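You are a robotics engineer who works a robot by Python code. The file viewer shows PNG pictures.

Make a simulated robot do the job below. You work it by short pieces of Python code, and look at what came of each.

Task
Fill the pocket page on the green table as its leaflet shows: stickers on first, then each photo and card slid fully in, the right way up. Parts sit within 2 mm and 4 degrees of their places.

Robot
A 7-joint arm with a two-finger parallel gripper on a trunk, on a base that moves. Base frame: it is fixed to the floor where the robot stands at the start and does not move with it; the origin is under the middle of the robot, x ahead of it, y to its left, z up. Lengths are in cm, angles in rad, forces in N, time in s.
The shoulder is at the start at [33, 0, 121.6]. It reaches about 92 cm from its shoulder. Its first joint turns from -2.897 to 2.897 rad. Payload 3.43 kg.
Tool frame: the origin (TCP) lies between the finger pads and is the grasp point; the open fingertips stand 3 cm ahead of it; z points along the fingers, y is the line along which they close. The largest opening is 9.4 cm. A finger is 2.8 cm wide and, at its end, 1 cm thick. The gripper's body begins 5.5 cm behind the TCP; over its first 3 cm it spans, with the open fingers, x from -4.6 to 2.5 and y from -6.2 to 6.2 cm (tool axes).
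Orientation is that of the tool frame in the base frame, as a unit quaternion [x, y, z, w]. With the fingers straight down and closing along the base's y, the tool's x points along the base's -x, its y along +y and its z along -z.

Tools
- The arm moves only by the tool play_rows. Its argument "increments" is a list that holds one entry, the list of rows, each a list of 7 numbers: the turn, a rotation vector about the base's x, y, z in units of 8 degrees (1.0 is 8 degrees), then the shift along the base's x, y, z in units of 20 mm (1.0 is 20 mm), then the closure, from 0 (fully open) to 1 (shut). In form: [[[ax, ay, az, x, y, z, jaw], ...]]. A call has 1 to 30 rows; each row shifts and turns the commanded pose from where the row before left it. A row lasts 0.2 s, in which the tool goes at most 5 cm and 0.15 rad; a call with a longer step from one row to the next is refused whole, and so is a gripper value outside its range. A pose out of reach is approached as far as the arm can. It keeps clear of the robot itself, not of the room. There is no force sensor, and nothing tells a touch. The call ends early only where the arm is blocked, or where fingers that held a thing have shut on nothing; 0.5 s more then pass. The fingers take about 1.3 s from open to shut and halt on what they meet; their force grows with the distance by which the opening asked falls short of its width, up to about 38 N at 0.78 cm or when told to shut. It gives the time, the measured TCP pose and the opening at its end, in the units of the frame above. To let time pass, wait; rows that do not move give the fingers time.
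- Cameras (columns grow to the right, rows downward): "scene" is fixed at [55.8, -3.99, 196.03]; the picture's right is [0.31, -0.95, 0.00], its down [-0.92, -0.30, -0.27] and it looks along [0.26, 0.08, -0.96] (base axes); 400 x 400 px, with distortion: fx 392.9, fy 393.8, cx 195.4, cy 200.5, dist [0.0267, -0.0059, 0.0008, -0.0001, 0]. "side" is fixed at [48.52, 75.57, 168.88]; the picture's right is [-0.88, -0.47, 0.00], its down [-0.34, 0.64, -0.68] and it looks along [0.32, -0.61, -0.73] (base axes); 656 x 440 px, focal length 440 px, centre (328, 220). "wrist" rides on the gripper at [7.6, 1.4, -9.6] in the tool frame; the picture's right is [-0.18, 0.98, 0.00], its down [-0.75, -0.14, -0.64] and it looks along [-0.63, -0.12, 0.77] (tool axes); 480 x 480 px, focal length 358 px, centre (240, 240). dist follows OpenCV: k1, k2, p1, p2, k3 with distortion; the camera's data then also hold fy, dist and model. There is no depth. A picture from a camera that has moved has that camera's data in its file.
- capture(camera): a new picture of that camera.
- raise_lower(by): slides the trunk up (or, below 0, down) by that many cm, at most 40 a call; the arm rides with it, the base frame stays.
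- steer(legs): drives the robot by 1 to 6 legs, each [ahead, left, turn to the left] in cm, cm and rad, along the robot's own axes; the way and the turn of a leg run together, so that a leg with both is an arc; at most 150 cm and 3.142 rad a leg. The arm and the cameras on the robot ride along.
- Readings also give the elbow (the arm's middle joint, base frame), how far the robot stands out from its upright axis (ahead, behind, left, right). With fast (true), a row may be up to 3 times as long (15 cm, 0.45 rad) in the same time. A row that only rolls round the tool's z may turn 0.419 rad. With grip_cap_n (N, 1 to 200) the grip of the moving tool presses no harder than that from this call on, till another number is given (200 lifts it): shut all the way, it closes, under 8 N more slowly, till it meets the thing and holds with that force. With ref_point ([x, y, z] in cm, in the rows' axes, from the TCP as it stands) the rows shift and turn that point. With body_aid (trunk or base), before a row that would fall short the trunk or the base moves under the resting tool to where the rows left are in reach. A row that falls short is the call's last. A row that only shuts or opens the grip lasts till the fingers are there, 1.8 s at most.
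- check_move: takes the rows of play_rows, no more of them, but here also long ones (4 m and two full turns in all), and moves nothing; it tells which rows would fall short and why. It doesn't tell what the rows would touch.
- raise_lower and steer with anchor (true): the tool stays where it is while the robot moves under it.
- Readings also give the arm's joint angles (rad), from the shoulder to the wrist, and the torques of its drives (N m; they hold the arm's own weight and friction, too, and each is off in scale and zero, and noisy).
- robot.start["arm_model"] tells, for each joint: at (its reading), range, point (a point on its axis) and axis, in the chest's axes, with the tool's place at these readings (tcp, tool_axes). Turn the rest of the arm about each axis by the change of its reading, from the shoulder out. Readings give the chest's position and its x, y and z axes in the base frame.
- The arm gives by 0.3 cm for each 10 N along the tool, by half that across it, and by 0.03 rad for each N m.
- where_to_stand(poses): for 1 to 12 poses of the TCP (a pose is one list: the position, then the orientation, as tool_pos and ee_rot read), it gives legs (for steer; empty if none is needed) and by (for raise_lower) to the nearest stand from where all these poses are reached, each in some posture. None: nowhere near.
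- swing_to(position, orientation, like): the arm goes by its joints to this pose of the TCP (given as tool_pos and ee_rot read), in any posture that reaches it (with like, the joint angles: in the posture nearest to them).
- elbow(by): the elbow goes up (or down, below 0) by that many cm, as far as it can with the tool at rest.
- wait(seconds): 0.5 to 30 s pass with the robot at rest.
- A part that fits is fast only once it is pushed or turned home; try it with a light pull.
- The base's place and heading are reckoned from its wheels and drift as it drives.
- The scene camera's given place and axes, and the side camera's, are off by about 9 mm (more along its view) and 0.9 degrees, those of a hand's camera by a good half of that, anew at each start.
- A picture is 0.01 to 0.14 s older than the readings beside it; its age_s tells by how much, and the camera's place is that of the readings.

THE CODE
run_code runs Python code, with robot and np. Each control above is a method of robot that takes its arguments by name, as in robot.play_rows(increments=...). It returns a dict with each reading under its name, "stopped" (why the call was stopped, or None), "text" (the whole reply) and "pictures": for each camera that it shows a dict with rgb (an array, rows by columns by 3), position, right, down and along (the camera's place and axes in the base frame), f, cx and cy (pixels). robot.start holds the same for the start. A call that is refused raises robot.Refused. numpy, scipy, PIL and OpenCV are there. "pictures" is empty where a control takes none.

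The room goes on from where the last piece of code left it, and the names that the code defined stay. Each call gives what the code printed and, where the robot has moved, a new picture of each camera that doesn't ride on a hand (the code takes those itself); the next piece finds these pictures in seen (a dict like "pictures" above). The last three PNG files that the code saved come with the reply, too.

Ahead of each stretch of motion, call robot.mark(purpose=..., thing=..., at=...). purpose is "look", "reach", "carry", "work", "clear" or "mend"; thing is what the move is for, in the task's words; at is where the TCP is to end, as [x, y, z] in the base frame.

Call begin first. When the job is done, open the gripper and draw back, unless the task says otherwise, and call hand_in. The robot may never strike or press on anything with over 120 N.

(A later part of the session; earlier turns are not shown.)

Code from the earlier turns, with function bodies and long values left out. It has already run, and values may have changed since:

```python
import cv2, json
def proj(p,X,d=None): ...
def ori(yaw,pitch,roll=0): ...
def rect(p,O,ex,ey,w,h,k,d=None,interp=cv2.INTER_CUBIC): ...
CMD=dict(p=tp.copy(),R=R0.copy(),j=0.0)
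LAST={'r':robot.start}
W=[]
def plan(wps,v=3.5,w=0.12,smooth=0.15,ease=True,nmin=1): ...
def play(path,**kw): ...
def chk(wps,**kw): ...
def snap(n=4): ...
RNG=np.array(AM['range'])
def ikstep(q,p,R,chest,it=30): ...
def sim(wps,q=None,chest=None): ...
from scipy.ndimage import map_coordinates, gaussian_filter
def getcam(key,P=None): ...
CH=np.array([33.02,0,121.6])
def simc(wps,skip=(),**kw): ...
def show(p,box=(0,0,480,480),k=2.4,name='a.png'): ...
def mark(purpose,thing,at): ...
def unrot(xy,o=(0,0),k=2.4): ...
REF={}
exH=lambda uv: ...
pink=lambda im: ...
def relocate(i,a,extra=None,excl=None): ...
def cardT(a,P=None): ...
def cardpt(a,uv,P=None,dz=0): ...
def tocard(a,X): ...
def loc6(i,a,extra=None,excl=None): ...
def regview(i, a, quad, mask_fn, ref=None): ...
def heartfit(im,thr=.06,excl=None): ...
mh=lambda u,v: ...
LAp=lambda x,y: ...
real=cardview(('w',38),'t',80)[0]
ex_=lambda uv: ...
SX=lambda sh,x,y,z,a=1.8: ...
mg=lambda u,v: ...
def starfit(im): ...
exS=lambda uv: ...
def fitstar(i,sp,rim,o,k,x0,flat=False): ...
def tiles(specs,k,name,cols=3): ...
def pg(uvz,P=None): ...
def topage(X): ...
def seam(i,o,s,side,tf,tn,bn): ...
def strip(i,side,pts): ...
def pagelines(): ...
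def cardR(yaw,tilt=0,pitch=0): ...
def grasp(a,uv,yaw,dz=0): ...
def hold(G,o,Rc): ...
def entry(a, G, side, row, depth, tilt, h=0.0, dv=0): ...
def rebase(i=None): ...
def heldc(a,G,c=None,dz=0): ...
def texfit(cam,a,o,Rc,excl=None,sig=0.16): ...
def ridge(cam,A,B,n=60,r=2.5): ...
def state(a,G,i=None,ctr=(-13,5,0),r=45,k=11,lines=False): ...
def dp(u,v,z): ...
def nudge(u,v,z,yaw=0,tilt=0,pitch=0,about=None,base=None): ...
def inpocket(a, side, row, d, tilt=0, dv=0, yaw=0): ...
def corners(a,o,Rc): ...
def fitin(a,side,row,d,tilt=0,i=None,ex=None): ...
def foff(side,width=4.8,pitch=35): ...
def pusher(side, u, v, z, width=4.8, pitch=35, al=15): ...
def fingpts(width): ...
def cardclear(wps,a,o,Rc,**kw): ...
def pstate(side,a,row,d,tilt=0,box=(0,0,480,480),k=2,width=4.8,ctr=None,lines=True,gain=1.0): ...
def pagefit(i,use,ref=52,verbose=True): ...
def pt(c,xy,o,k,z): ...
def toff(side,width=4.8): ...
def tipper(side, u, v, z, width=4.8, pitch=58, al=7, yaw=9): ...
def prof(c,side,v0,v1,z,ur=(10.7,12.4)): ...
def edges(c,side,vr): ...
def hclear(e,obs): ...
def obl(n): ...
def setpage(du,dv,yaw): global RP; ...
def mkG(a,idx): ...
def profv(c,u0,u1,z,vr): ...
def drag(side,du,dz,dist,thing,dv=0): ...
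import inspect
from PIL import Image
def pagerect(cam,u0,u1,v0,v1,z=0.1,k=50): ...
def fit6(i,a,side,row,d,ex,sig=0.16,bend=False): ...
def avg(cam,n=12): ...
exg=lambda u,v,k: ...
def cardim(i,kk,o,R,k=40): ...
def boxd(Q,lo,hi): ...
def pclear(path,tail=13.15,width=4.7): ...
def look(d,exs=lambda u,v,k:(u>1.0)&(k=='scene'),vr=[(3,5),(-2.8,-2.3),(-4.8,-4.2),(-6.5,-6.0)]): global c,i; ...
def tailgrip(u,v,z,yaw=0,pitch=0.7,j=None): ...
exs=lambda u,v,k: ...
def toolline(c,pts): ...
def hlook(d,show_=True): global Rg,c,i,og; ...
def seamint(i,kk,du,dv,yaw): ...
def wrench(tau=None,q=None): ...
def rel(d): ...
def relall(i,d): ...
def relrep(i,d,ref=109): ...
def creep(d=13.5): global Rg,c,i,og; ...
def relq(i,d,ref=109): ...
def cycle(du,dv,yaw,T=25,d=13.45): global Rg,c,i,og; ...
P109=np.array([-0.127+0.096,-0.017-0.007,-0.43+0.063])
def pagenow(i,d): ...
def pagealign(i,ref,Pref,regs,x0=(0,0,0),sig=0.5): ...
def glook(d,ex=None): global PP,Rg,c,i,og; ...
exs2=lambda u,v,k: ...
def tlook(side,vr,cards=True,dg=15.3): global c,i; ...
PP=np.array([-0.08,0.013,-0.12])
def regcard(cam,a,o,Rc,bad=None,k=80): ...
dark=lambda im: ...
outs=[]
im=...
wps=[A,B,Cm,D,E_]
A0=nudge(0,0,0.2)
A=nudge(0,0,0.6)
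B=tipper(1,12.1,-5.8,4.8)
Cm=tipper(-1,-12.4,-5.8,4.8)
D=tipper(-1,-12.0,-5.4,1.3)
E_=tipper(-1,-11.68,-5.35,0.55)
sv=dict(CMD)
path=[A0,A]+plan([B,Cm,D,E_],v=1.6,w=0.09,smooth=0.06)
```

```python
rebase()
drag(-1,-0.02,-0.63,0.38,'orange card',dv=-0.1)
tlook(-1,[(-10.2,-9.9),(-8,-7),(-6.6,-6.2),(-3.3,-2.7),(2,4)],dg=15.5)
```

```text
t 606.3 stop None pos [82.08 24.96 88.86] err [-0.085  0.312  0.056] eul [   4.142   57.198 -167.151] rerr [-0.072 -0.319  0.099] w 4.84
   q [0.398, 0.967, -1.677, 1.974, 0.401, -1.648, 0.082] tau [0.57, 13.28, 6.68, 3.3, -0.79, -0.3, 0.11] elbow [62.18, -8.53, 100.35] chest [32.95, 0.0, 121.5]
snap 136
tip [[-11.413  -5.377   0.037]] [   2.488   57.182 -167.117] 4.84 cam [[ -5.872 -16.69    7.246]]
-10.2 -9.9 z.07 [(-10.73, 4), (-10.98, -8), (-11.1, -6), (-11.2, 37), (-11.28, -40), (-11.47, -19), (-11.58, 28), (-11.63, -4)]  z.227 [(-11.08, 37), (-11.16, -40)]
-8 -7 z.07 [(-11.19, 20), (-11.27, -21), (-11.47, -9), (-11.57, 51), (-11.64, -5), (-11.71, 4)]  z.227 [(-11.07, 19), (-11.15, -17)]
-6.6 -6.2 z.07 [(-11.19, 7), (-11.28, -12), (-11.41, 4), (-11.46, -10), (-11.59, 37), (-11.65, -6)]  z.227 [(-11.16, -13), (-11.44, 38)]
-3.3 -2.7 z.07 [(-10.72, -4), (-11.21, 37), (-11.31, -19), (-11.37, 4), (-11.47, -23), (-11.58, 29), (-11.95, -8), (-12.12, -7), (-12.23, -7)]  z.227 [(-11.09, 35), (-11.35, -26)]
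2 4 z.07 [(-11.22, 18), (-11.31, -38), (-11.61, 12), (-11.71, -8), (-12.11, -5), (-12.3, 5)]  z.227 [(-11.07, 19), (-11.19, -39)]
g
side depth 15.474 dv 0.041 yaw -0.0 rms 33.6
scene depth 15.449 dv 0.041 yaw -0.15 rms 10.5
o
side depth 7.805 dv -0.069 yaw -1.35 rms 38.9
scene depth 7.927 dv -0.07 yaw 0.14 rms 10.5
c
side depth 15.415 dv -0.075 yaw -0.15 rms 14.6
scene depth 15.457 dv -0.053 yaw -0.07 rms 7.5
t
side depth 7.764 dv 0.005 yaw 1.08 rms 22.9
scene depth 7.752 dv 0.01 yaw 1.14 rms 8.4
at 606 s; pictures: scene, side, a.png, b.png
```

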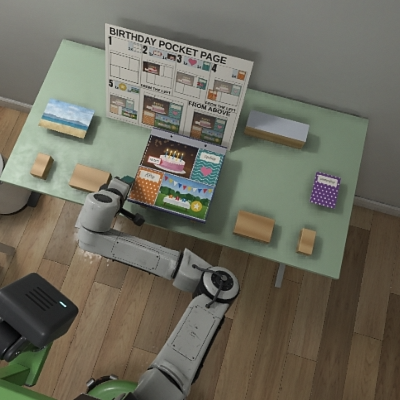

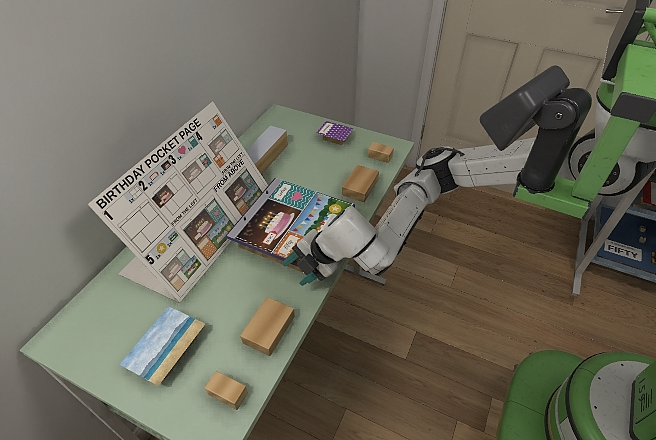

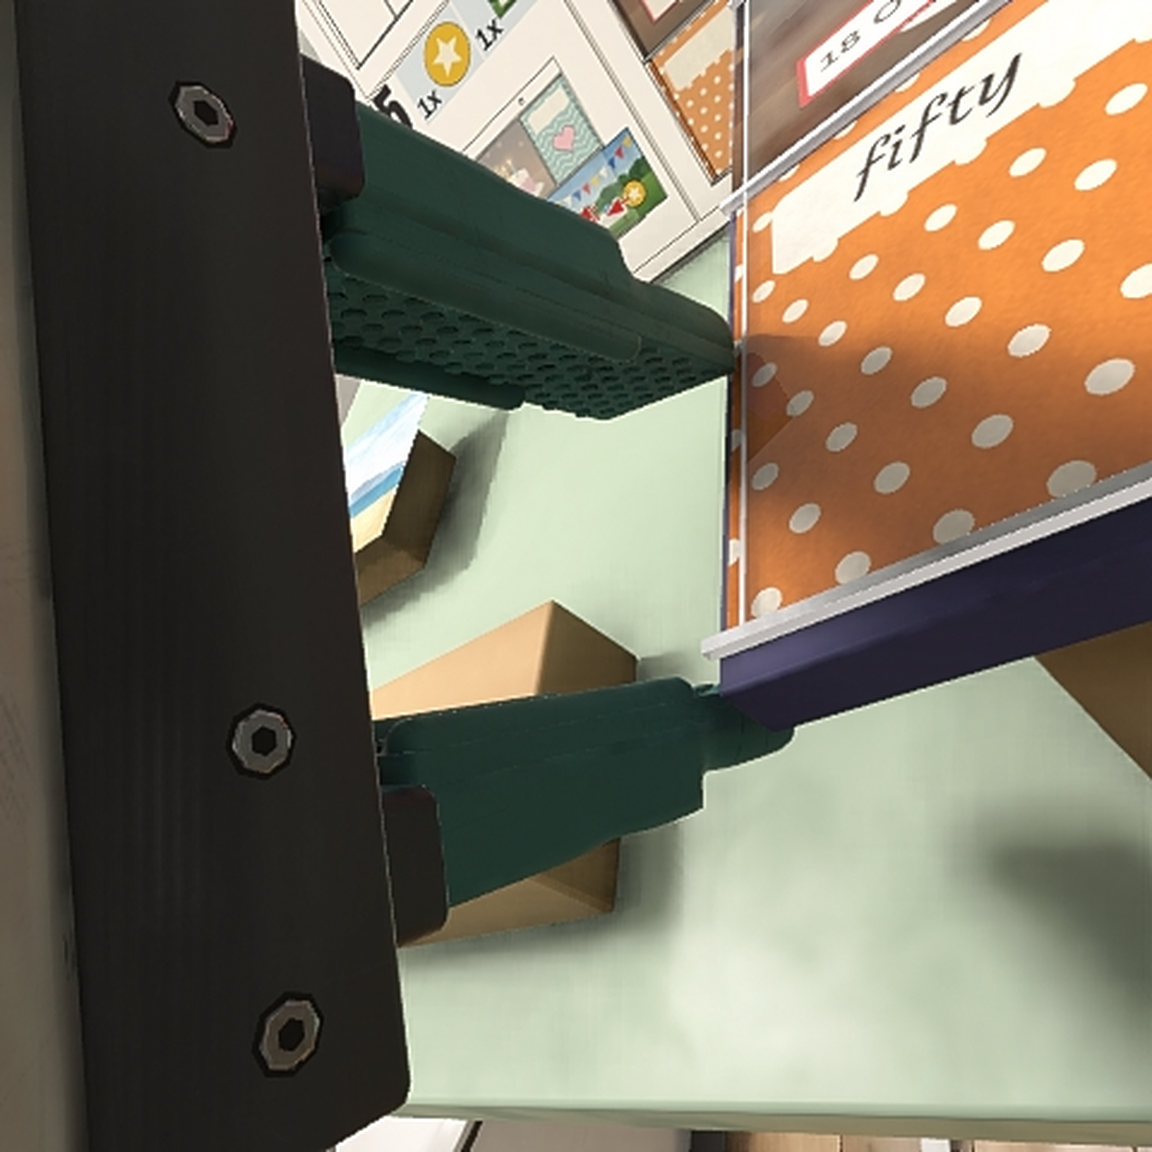

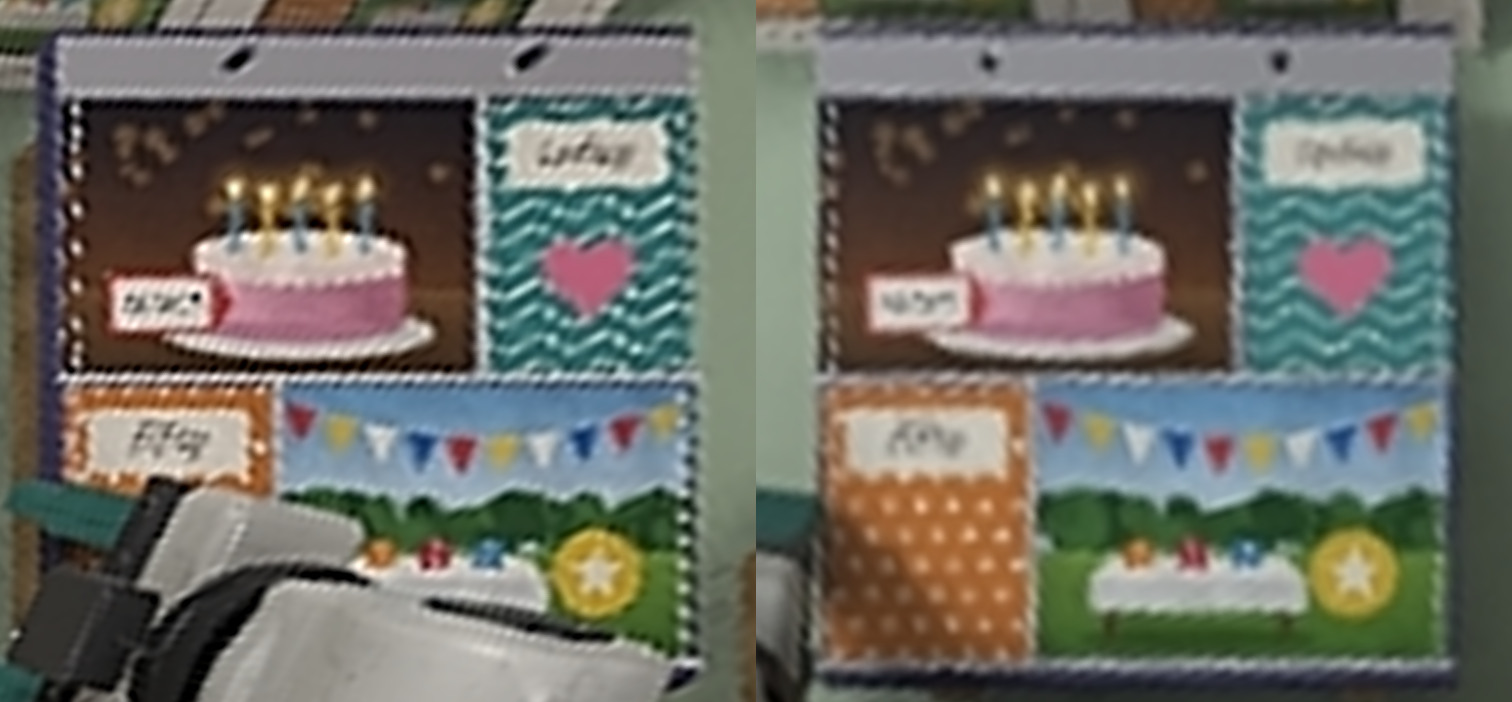

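```python
def labfit(im):
    f_=im.astype(float); w,h=REF['c'][2]; u,v=np.meshgrid((np.arange(im.shape[1])+.5)/80-w,h-(np.arange(im.shape[0])+.5)/80)
    red=f_[...,0]-f_[...,1]; wh=f_[...,1]
    def pk(p,x): 
        wt=np.clip(p-(p.max()+p.min())/2,0,None); return round(float(wt@x/wt.sum()),3)
    def edge(p,x):
        g=np.abs(gaussian_filter(p,3,order=1)); return pk(g,x)
    U=u[0];V=v[:,0]; mu=(U>-5.5)&(U<-5.05); mv=abs(V+2.52)<0.7
    top=edge(wh[(V>-2.0)&(V<-1.2)][:,mu].mean(1),V[(V>-2.0)&(V<-1.2)]); bot=edge(wh[(V>-3.85)&(V<-3.05)][:,mu].mean(1),V[(V>-3.85)&(V<-3.05)])
    left=edge(wh[mv][:,(U>-6.3)&(U<-5.45)].mean(0),U[(U>-6.3)&(U<-5.45)])
    bw=1.1-(top-bot)/2; print('v',round((top+bot)/2,3),'border',round(bw,3),'u',round(left-bw+2.3,3))
ims=[]
for j in (109,129,136):
    setpage(*{109:P109,129:(0.025,-0.037,0.19),136:PP}[j])
    for kk in ('side','scene'):
        o,Rc=inpocket('c',-1,1,15.45,0,-0.05,0); t=texfit(getcam((kk,j)),'c',o,Rc,lambda u,v:u<-6.8)
        w,h=REF['c'][2]; im=rect(getcam((kk,j)),t[0]+t[1]@[h,w,0],-t[1][:,1],-t[1][:,0],2*w,2*h,80); print(j,kk,end=' '); labfit(im)
setpage(*PP)
# leaflet's heart in the best old views
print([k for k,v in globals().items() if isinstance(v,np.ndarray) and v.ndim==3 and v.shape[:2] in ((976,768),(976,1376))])
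for k,v in list(globals().items()):
    if isinstance(v,np.ndarray) and v.ndim==3 and v.shape[:2]==(976,768):
        print(k,end=' ')
        try: heartfit(v)
        except Exception as e: print(e)
Image.fromarray(np.vstack([np.hstack([cv2.resize(np.rot90(W[j]['rgb'],-1).astype(np.uint8),(190,190),interpolation=cv2.INTER_AREA) for j in range(r*8,r*8+8)]) for r in range(6)])).save('a.png')
```

```text
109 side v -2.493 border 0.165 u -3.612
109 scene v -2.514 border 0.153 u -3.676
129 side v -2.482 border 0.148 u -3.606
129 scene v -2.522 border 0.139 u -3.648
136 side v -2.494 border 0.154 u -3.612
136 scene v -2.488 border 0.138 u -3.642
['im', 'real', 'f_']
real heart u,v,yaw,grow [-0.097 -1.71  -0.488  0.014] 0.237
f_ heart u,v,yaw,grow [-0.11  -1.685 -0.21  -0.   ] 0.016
at 606 s; pictures: a.png
```

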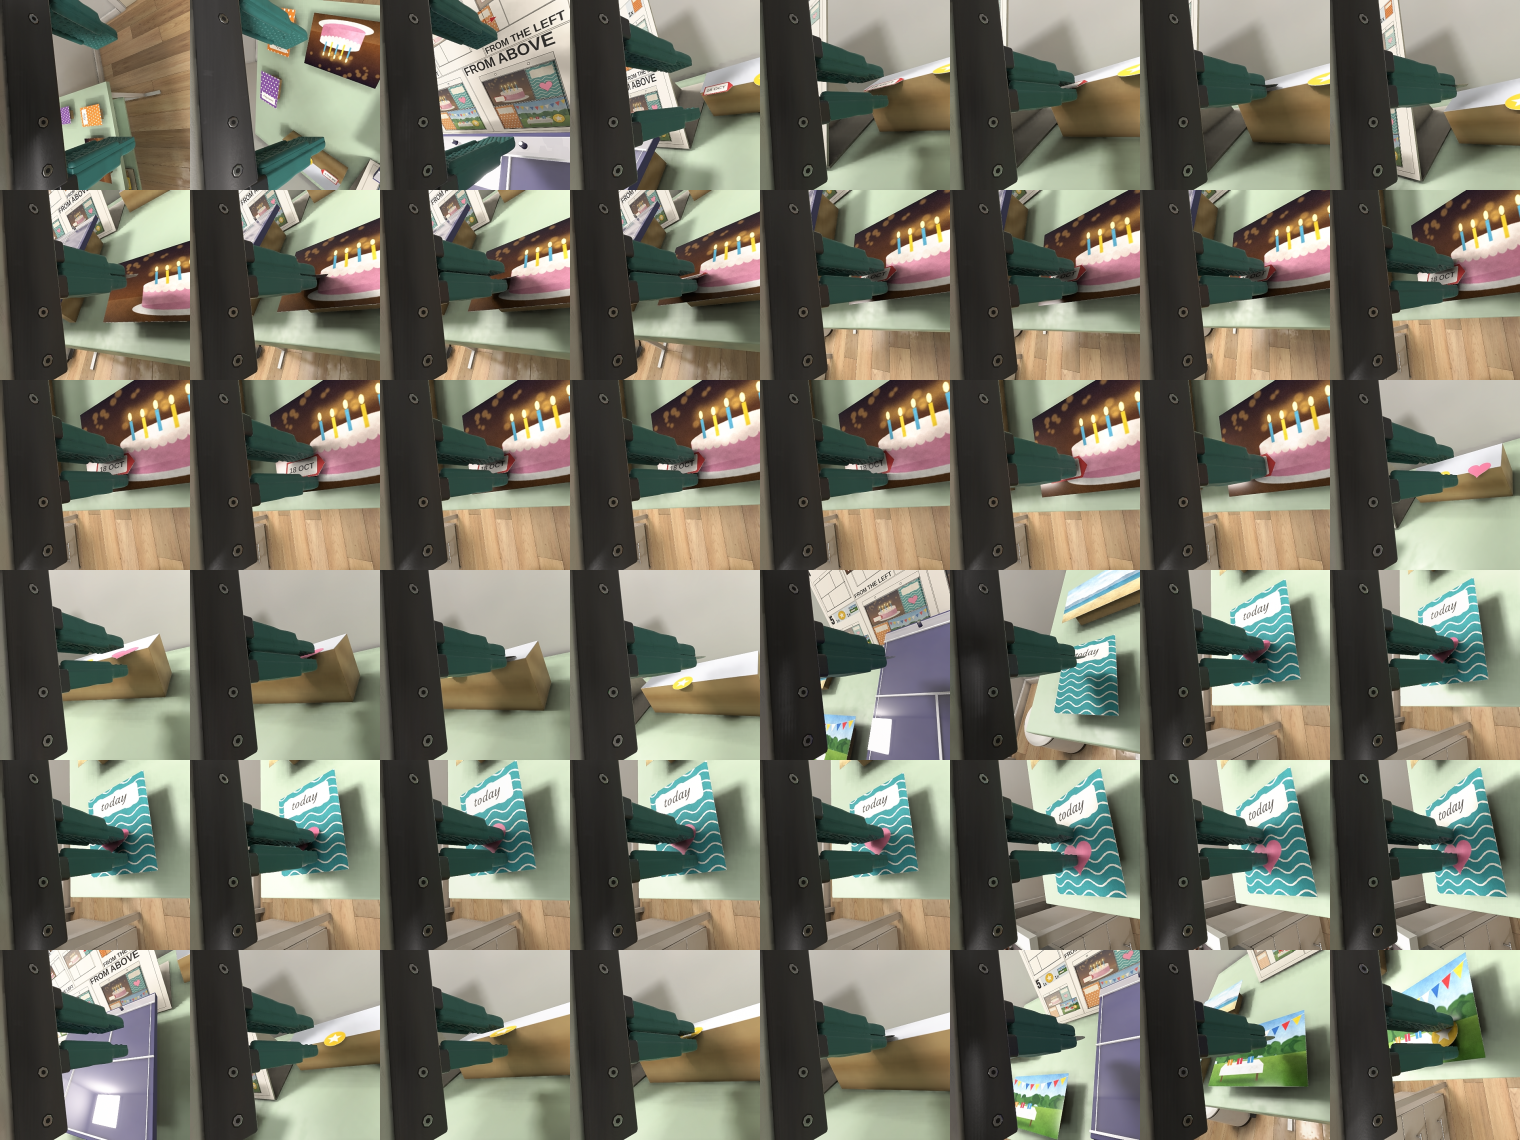

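```python
show(W[2],(330,130,470,290),8,'a.png'); show(W[28],(330,10,460,140),8,'b.png')
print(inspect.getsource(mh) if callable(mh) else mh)
```

```text
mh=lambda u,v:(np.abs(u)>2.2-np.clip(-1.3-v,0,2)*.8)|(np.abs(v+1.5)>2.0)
at 606 s; pictures: a.png, b.png
```

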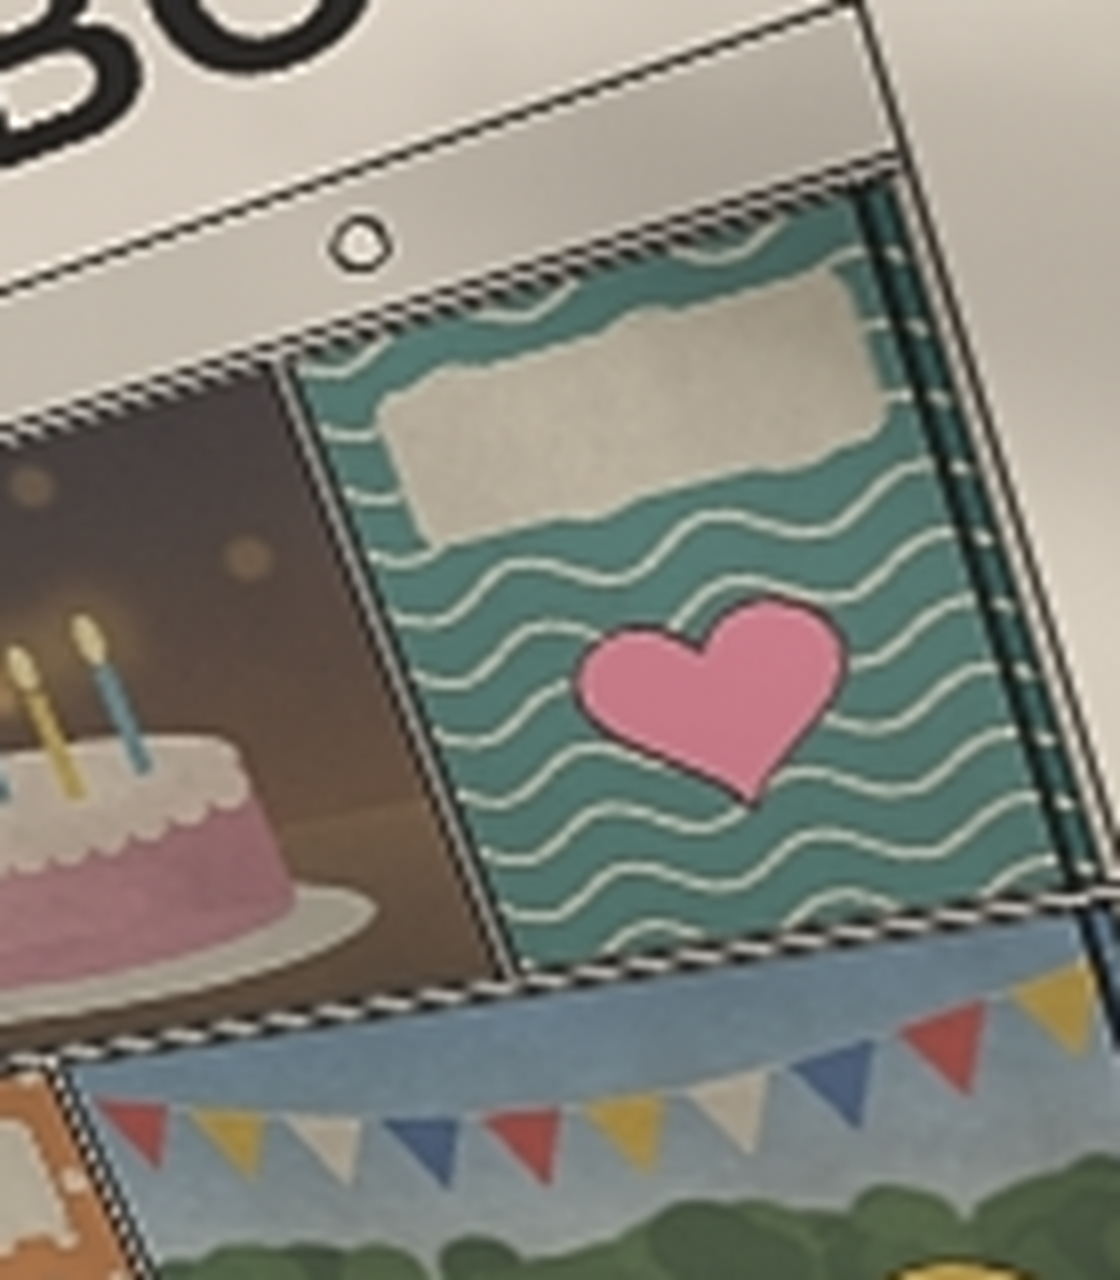

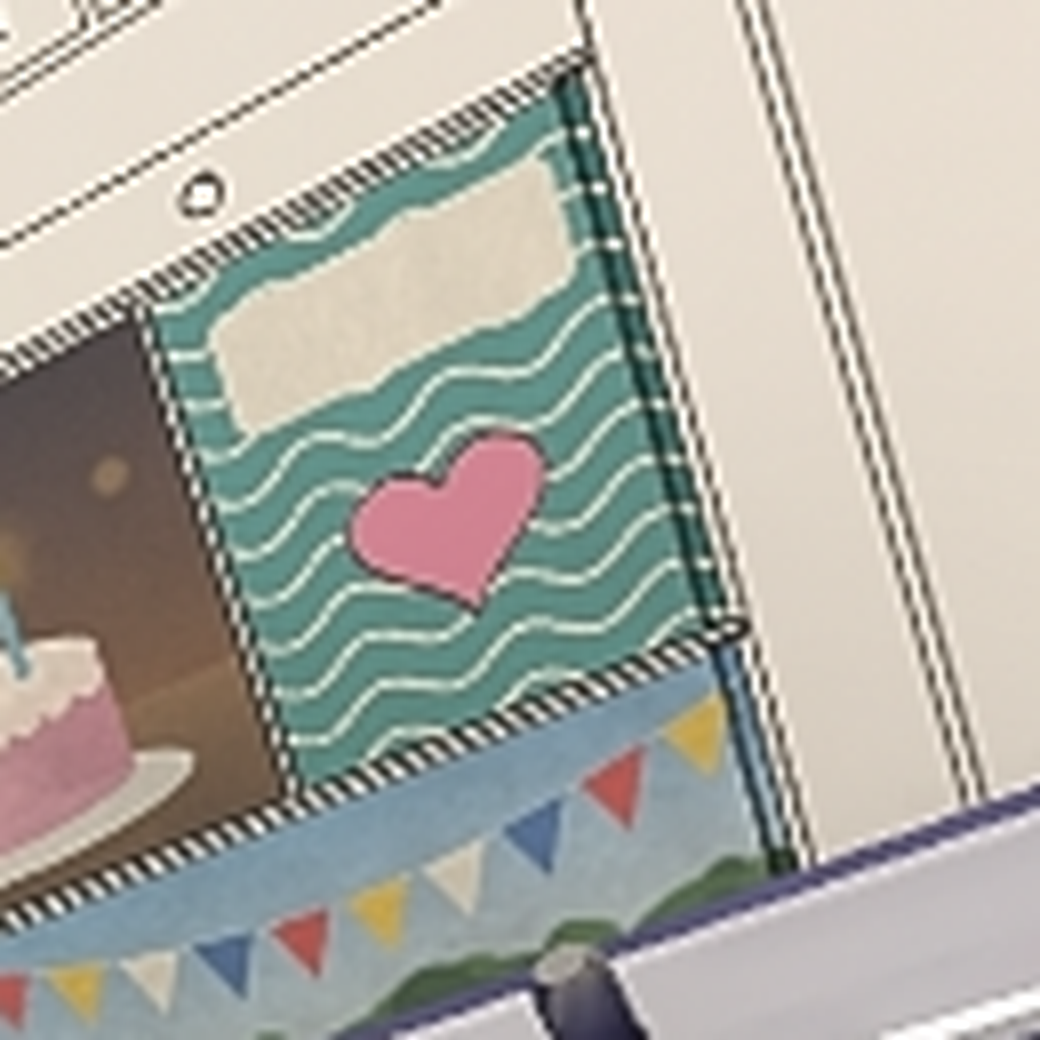

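```python
L_=[]
for j,o_,q in ((2,(330,130),[(294,360),(892,178),(1102,885),(524,972)]),(28,(330,10),[(152,310),(582,64),(728,616),(305,788)])):
    im=regview(j,'t',[unrot(p,o_,8) for p in q],lambda u,v:mh(u,v)&~((v>2.1)&(v<4.0)&(abs(u)<2.5))); heartfit(im); L_.append(im)
Image.fromarray(np.hstack(L_+[outs[2],real.astype(np.uint8)])).resize((1536,488)).save('a.png')
Image.fromarray(np.hstack([x[400:800,200:570] for x in L_+[outs[2],real.astype(np.uint8)]])).save('b.png')
```

```text
corr 0.9783493 [ 0.1  0.1 -0.1 -0.3 -0.7 -0.8 -0.1  0. ]
heart u,v,yaw,grow [-0.031 -1.586  0.552  0.042] 0.02
corr 0.95518875 [-0.9  0.4  1.  -0.2  0.5 -0.6  0.4 -0. ]
heart u,v,yaw,grow [-0.024 -1.576  0.756  0.033] 0.022
at 606 s; pictures: a.png, b.png
```

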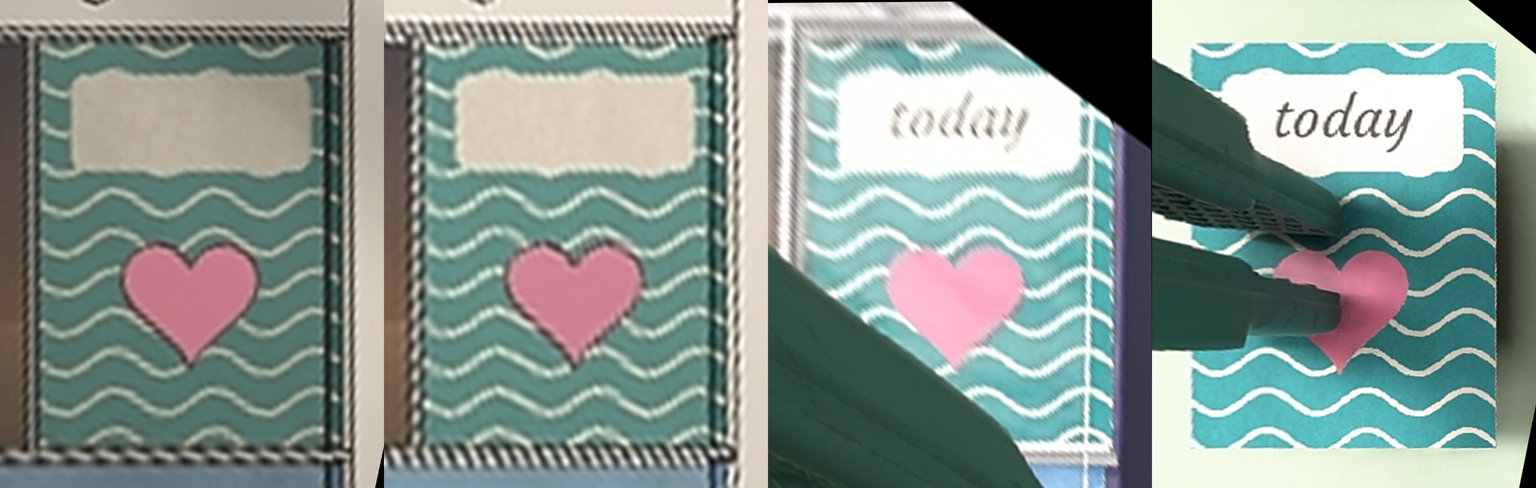

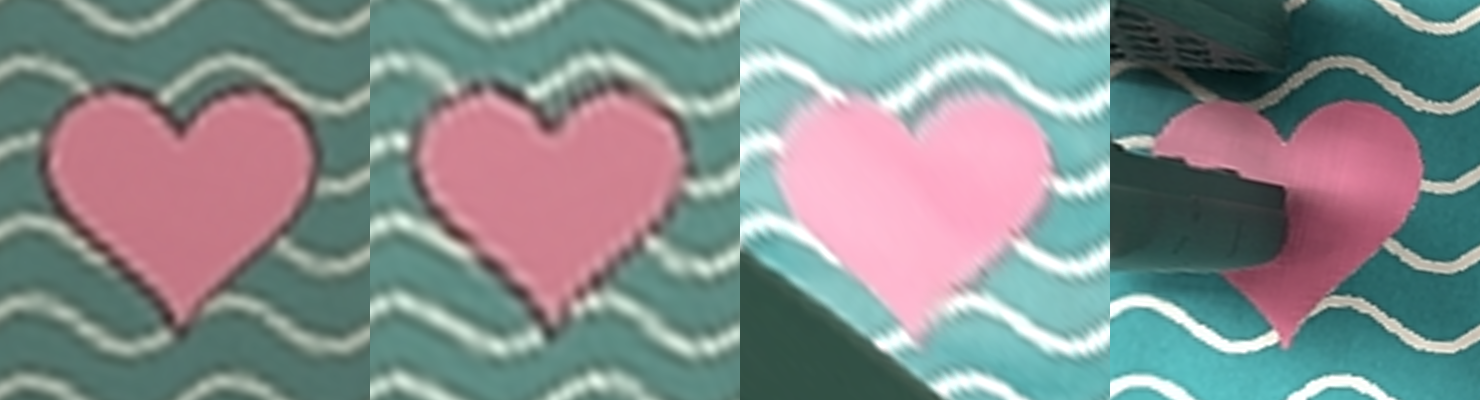

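```python
A0=nudge(0,0,0.2); A=nudge(0,0,0.6); B=nudge(-1.0,-1.0,4.0); Z=nudge(-1.5,-13,15); Z=(Z[0],Z[1],0.0)
print(chk([A,B,Z])); sim([A,B,Z])
sv=dict(CMD); CMD.update(p=A[0],R=A[1]); path=[A0,A]+plan([B,Z],v=2.0,w=0.09,smooth=0.1); CMD.update(sv)
q=np.array(LAST['r']['joint angles']); mm=9
for p_,R_,j in path:
    q=ikstep(q,p_,R_,CH); mm=min(mm,(q-RNG[:,0]).min(),(RNG[:,1]-q).min())
print(len(path),mm)
if mm>0.03:
    mark('clear','pocket page',Z[0]); play(path)
    snap(8); i=len(W)-1
    for a,s_,r_,d_ in (('g',1,-1,15.5),('o',-1,-1,7.9),('c',-1,1,15.45),('t',1,1,7.8)): print(a); fitin(a,s_,r_,d_,0,i)
    Image.fromarray(np.hstack([pagerect(getcam((kk,i)),-14,14,-12,14,0.1,27) for kk in ('side','scene')])).save('b.png')
    show(W[i],name='a.png')
```

```text
every row is in reach
[82.165 24.648 89.404] [   4.   58. -167.] q [ 0.4   0.97 -1.67  1.98  0.41 -1.66  0.08] elb [ 62.4  -8.4 100.3] wr [ 71.2  23.8 106.7] a6 [ 0.84 -0.09  0.53] 
[81.135 25.617 92.804] [   4.   58. -167.] q [ 0.36  1.   -1.61  2.04  0.46 -1.75  0.1 ] elb [ 63.5  -7.5 101.5] wr [ 70.2  24.8 110.1] a6 [ 0.84 -0.06  0.53] 
[ 69.125  25.75  103.804] [   4.   58. -167.] q [ 0.21  1.03 -1.42  2.44  0.65 -2.24  0.33] elb [ 65.   -3.1 102.8] wr [ 58.1  24.9 121.1] a6 [0.83 0.17 0.53] LIM
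14 -0.23191283536057616
at 606 s; pictures: scene, side
```

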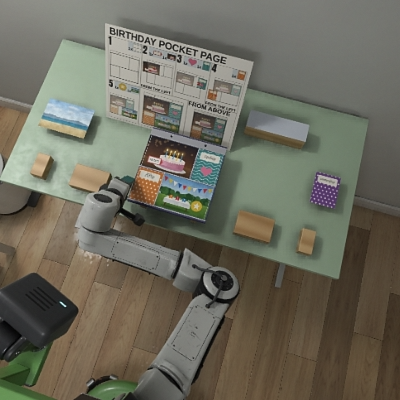

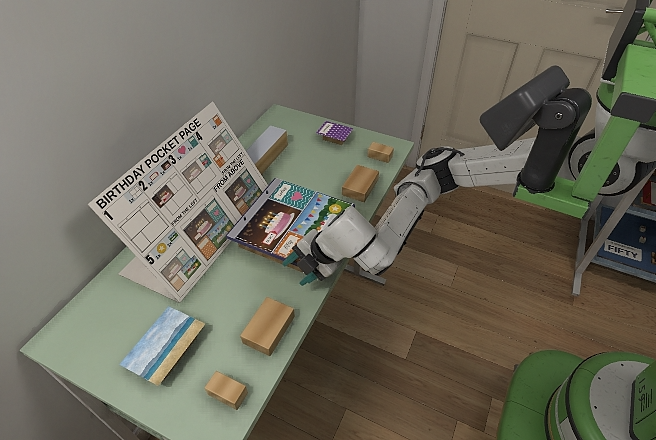

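```python
for Z in [(np.array([69,22,101.]),ori(20,30,190),0.0),(np.array([68,16,101.]),ori(15,30,185),0.0),(np.array([68,22,100.]),ori(5,25,185),0.0)]:
    sim([A,B,Z]); simc([A,B,Z]); print(chk([A,B,Z]))
    print(proj(getcam(('side',136)),np.array([Z[0]+Z[1]@[0,-5,3],Z[0]+Z[1]@[0,5,3]])),proj(getcam(('side',136)),pg([(-12,-11,0),(12,-11,0)])))
```

```text
[82.165 24.648 89.404] [   4.   58. -167.] q [ 0.4   0.97 -1.67  1.98  0.41 -1.66  0.08] elb [ 62.4  -8.4 100.3] wr [ 71.2  23.8 106.7] a6 [ 0.84 -0.09  0.53] 
[81.135 25.617 92.804] [   4.   58. -167.] q [ 0.36  1.   -1.61  2.04  0.46 -1.75  0.1 ] elb [ 63.5  -7.5 101.5] wr [ 70.2  24.8 110.1] a6 [ 0.84 -0.06  0.53] 
[ 69.  22. 101.] [  20.   30. -170.] q [ 0.6   1.07 -2.06  2.57 -0.16 -1.75  0.07] elb [ 60.9 -15.3 102.2] wr [ 52.3  15.9 111.3] a6 [0.5  0.07 0.86] 
rows 8 qend [ 0.61  1.06 -2.07  2.56 -0.17 -1.75  0.07] margin 0.0 [(6.1, ('body', 'page')), (7.9, ('box', 'page')), (9.6, ('body', 'garden')), (9.7, ('cam', 'page')), (10.6, ('box', 'garden'))]
every row is in reach
[[337.947 230.245]
 [359.806 266.025]] [[312.29  270.55 ]
 [354.632 203.93 ]]
[82.165 24.648 89.404] [   4.   58. -167.] q [ 0.4   0.97 -1.67  1.98  0.41 -1.66  0.08] elb [ 62.4  -8.4 100.3] wr [ 71.2  23.8 106.7] a6 [ 0.84 -0.09  0.53] 
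[81.135 25.617 92.804] [   4.   58. -167.] q [ 0.36  1.   -1.61  2.04  0.46 -1.75  0.1 ] elb [ 63.5  -7.5 101.5] wr [ 70.2  24.8 110.1] a6 [ 0.84 -0.06  0.53] 
[ 68.  16. 101.] [  15.   30. -175.] q [ 0.77  1.12 -2.19  2.66 -0.23 -1.77  0.04] elb [ 58.4 -20.4 103.4] wr [ 50.9  11.4 111.3] a6 [0.5  0.08 0.86] LIM
rows 9 qend [ 0.77  1.11 -2.2   2.66 -0.24 -1.77  0.03] margin -0.1 [(6.0, ('body', 'page')), (7.8, ('box', 'page')), (9.5, ('body', 'garden')), (9.6, ('cam', 'page')), (10.6, ('box', 'garden'))]
would fall short: row 8, 9 (row 8: joint 4 at its end (1 is at the shoulder); short by 0.5 cm and 0.017 rad; the last pose is in reach with the trunk moved by 5.0 cm; with body_aid the robot looks for a place from which the rows are in reach)
[[355.674 212.479]
 [375.843 246.622]] [[312.29  270.55 ]
 [354.632 203.93 ]]
[82.165 24.648 89.404] [   4.   58. -167.] q [ 0.4   0.97 -1.67  1.98  0.41 -1.66  0.08] elb [ 62.4  -8.4 100.3] wr [ 71.2  23.8 106.7] a6 [ 0.84 -0.09  0.53] 
[81.135 25.617 92.804] [   4.   58. -167.] q [ 0.36  1.   -1.61  2.04  0.46 -1.75  0.1 ] elb [ 63.5  -7.5 101.5] wr [ 70.2  24.8 110.1] a6 [ 0.84 -0.06  0.53] 
[ 68.  22. 100.] [   5.   25. -175.] q [ 0.4   1.08 -2.11  2.48 -0.26 -2.08  0.24] elb [ 63.5  -9.5 102.4] wr [ 49.5  20.4 108.7] a6 [0.4  0.18 0.9 ] LIM
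rows 9 qend [ 0.4   1.08 -2.12  2.48 -0.26 -2.08  0.23] margin -0.08 [(5.9, ('body', 'page')), (7.8, ('box', 'page')), (9.4, ('body', 'garden')), (9.5, ('cam', 'page')), (10.5, ('box', 'garden'))]
every row is in reach
[[345.425 231.005]
 [361.426 268.153]] [[312.29  270.55 ]
 [354.632 203.93 ]]
at 606 s; pictures: scene, side
```

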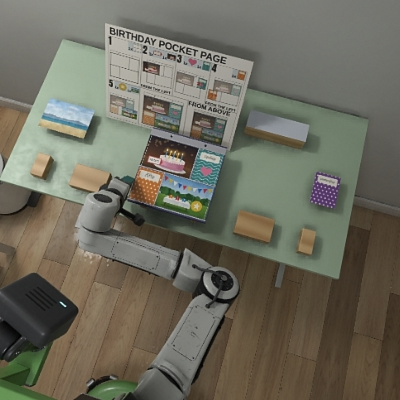

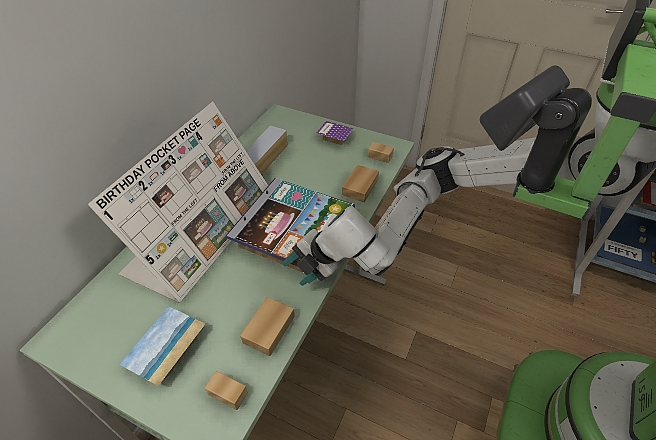

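```python
Z=(np.array([68.5,26,99.]),ori(20,38,190),0.0)
txt=chk([A,B,Z]); print(txt); sim([A,B,Z]); simc([A,B,Z])
sv=dict(CMD); CMD.update(p=A[0],R=A[1]); path=[A0,A]+plan([B,Z],v=1.8,w=0.08,smooth=0.1); CMD.update(sv)
if 'every row' in txt:
    mark('clear','pocket page',Z[0]); play(path)
    snap(8); i=len(W)-1
    PP=np.array([-0.058,0.0,-0.09]); setpage(*PP)
    for a,s_,r_,d_ in (('g',1,-1,15.5),('o',-1,-1,7.9),('c',-1,1,15.45),('t',1,1,7.8)): print(a); fitin(a,s_,r_,d_,0,i)
    fit6(i,'g',1,-1,15.5,lambda u,v,k:u>99)
    Image.fromarray(np.hstack([pagerect(getcam((kk,i)),-14,14,-12,14,0.1,27) for kk in ('side','scene')])).save('b.png')
    st=robot.start['pictures']
    Image.fromarray(np.hstack([st['scene']['rgb'],W[i]['scene']['rgb'].astype(np.uint8)])).resize((1600,800),Image.LANCZOS).save('a.png')
```

```text
every row is in reach
[82.165 24.648 89.404] [   4.   58. -167.] q [ 0.4   0.97 -1.67  1.98  0.41 -1.66  0.08] elb [ 62.4  -8.4 100.3] wr [ 71.2  23.8 106.7] a6 [ 0.84 -0.09  0.53] 
[81.135 25.617 92.804] [   4.   58. -167.] q [ 0.36  1.   -1.61  2.04  0.46 -1.75  0.1 ] elb [ 63.5  -7.5 101.5] wr [ 70.2  24.8 110.1] a6 [ 0.84 -0.06  0.53] 
[68.5 26.  99. ] [  20.   38. -170.] q [ 0.45  1.04 -1.94  2.49  0.03 -1.83  0.1 ] elb [ 62.7 -10.4 101.5] wr [ 53.3  20.5 111.6] a6 [0.6  0.14 0.79] 
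rows 8 qend [ 0.45  1.04 -1.95  2.49  0.03 -1.83  0.1 ] margin 0.07 [(5.9, ('body', 'page')), (7.8, ('box', 'page')), (9.4, ('body', 'garden')), (9.5, ('cam', 'page')), (10.5, ('box', 'garden'))]
t 609.6 stop None pos [68.51 26.2  98.93] err [ 0.01  0.2  -0.07] eul [  20.213   37.627 -169.735] rerr [ 0.325 -0.278  0.05 ] w 9.2
   q [0.445, 1.045, -1.955, 2.491, 0.024, -1.824, 0.115] tau [-0.85, 11.79, 6.81, 4.31, -1.46, 0.05, 0.04] elbow [62.62, -10.4, 102.09] chest [33.0, 0.01, 121.73]
snap 137
g
side depth 15.482 dv 0.036 yaw -0.2 rms 15.8
scene depth 15.445 dv 0.057 yaw -0.15 rms 10.5
o
side depth 7.914 dv -0.05 yaw 0.14 rms 16.3
scene depth 7.937 dv -0.051 yaw 0.22 rms 6.3
c
side depth 15.413 dv -0.059 yaw -0.15 rms 14.6
scene depth 15.46 dv -0.039 yaw -0.1 rms 7.5
t
side depth 7.769 dv 0.016 yaw 1.03 rms 22.6
scene depth 7.745 dv 0.028 yaw 1.13 rms 8.4
137 [ 0.04   0.056 -0.015 -0.33  -0.335  0.197] [(np.float64(-8.1), np.float64(8.1)), (np.float64(-8.1), np.float64(8.1))]
[[ -3.602  -0.118  -0.032]
 [ 11.618  -0.206   0.057]
 [ 11.559 -10.376   0.092]
 [ -3.66  -10.288   0.003]]
at 610 s; pictures: scene, side, b.png, a.png
```

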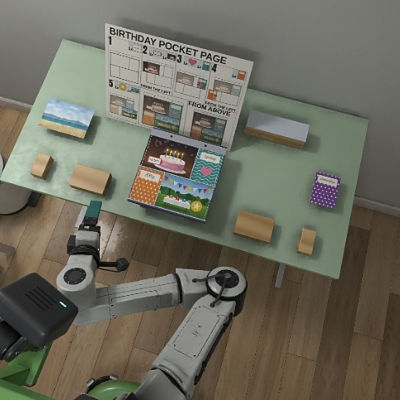

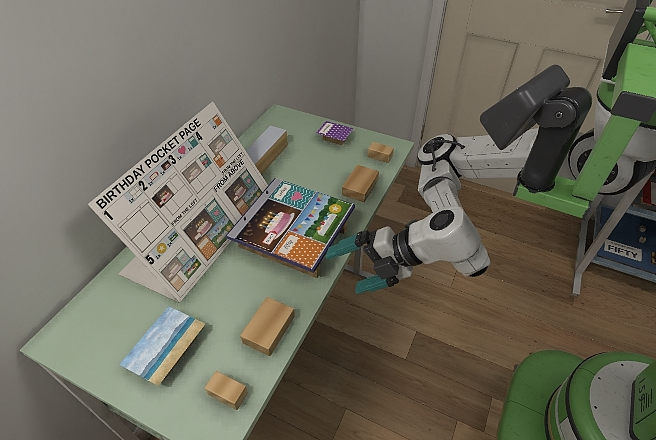

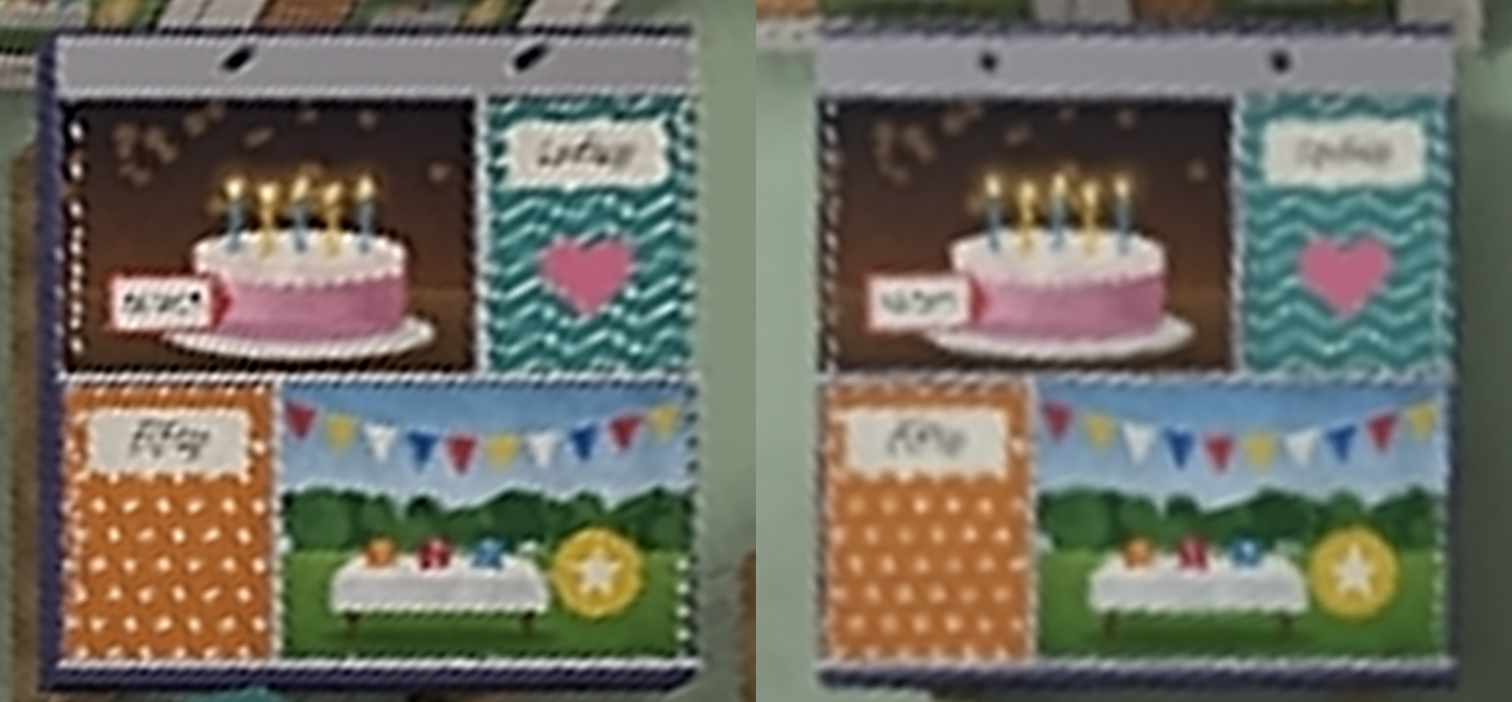

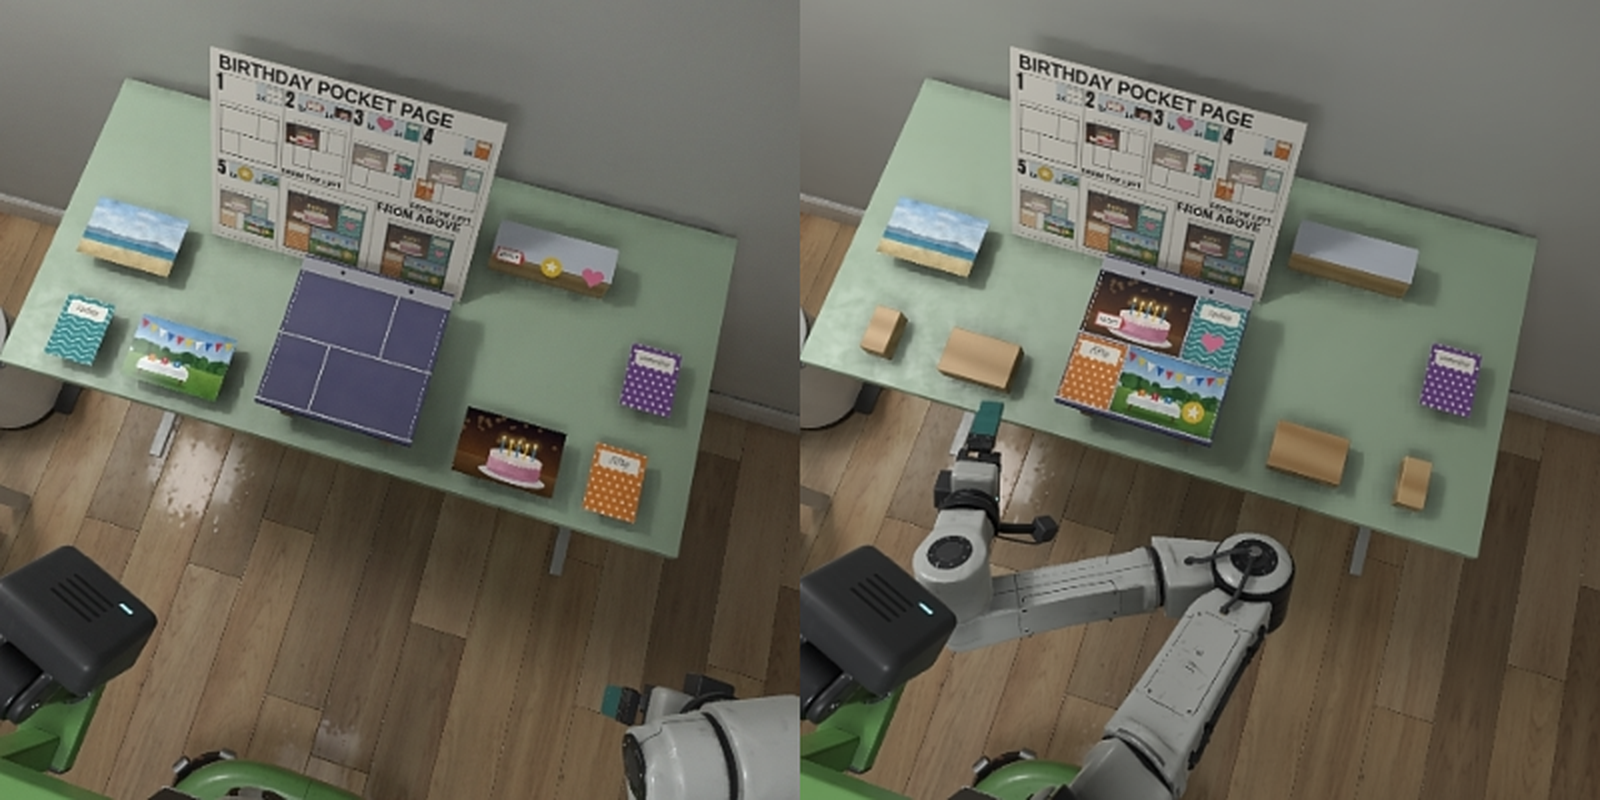

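Request:
hand_in()

```text
Handed in.
```

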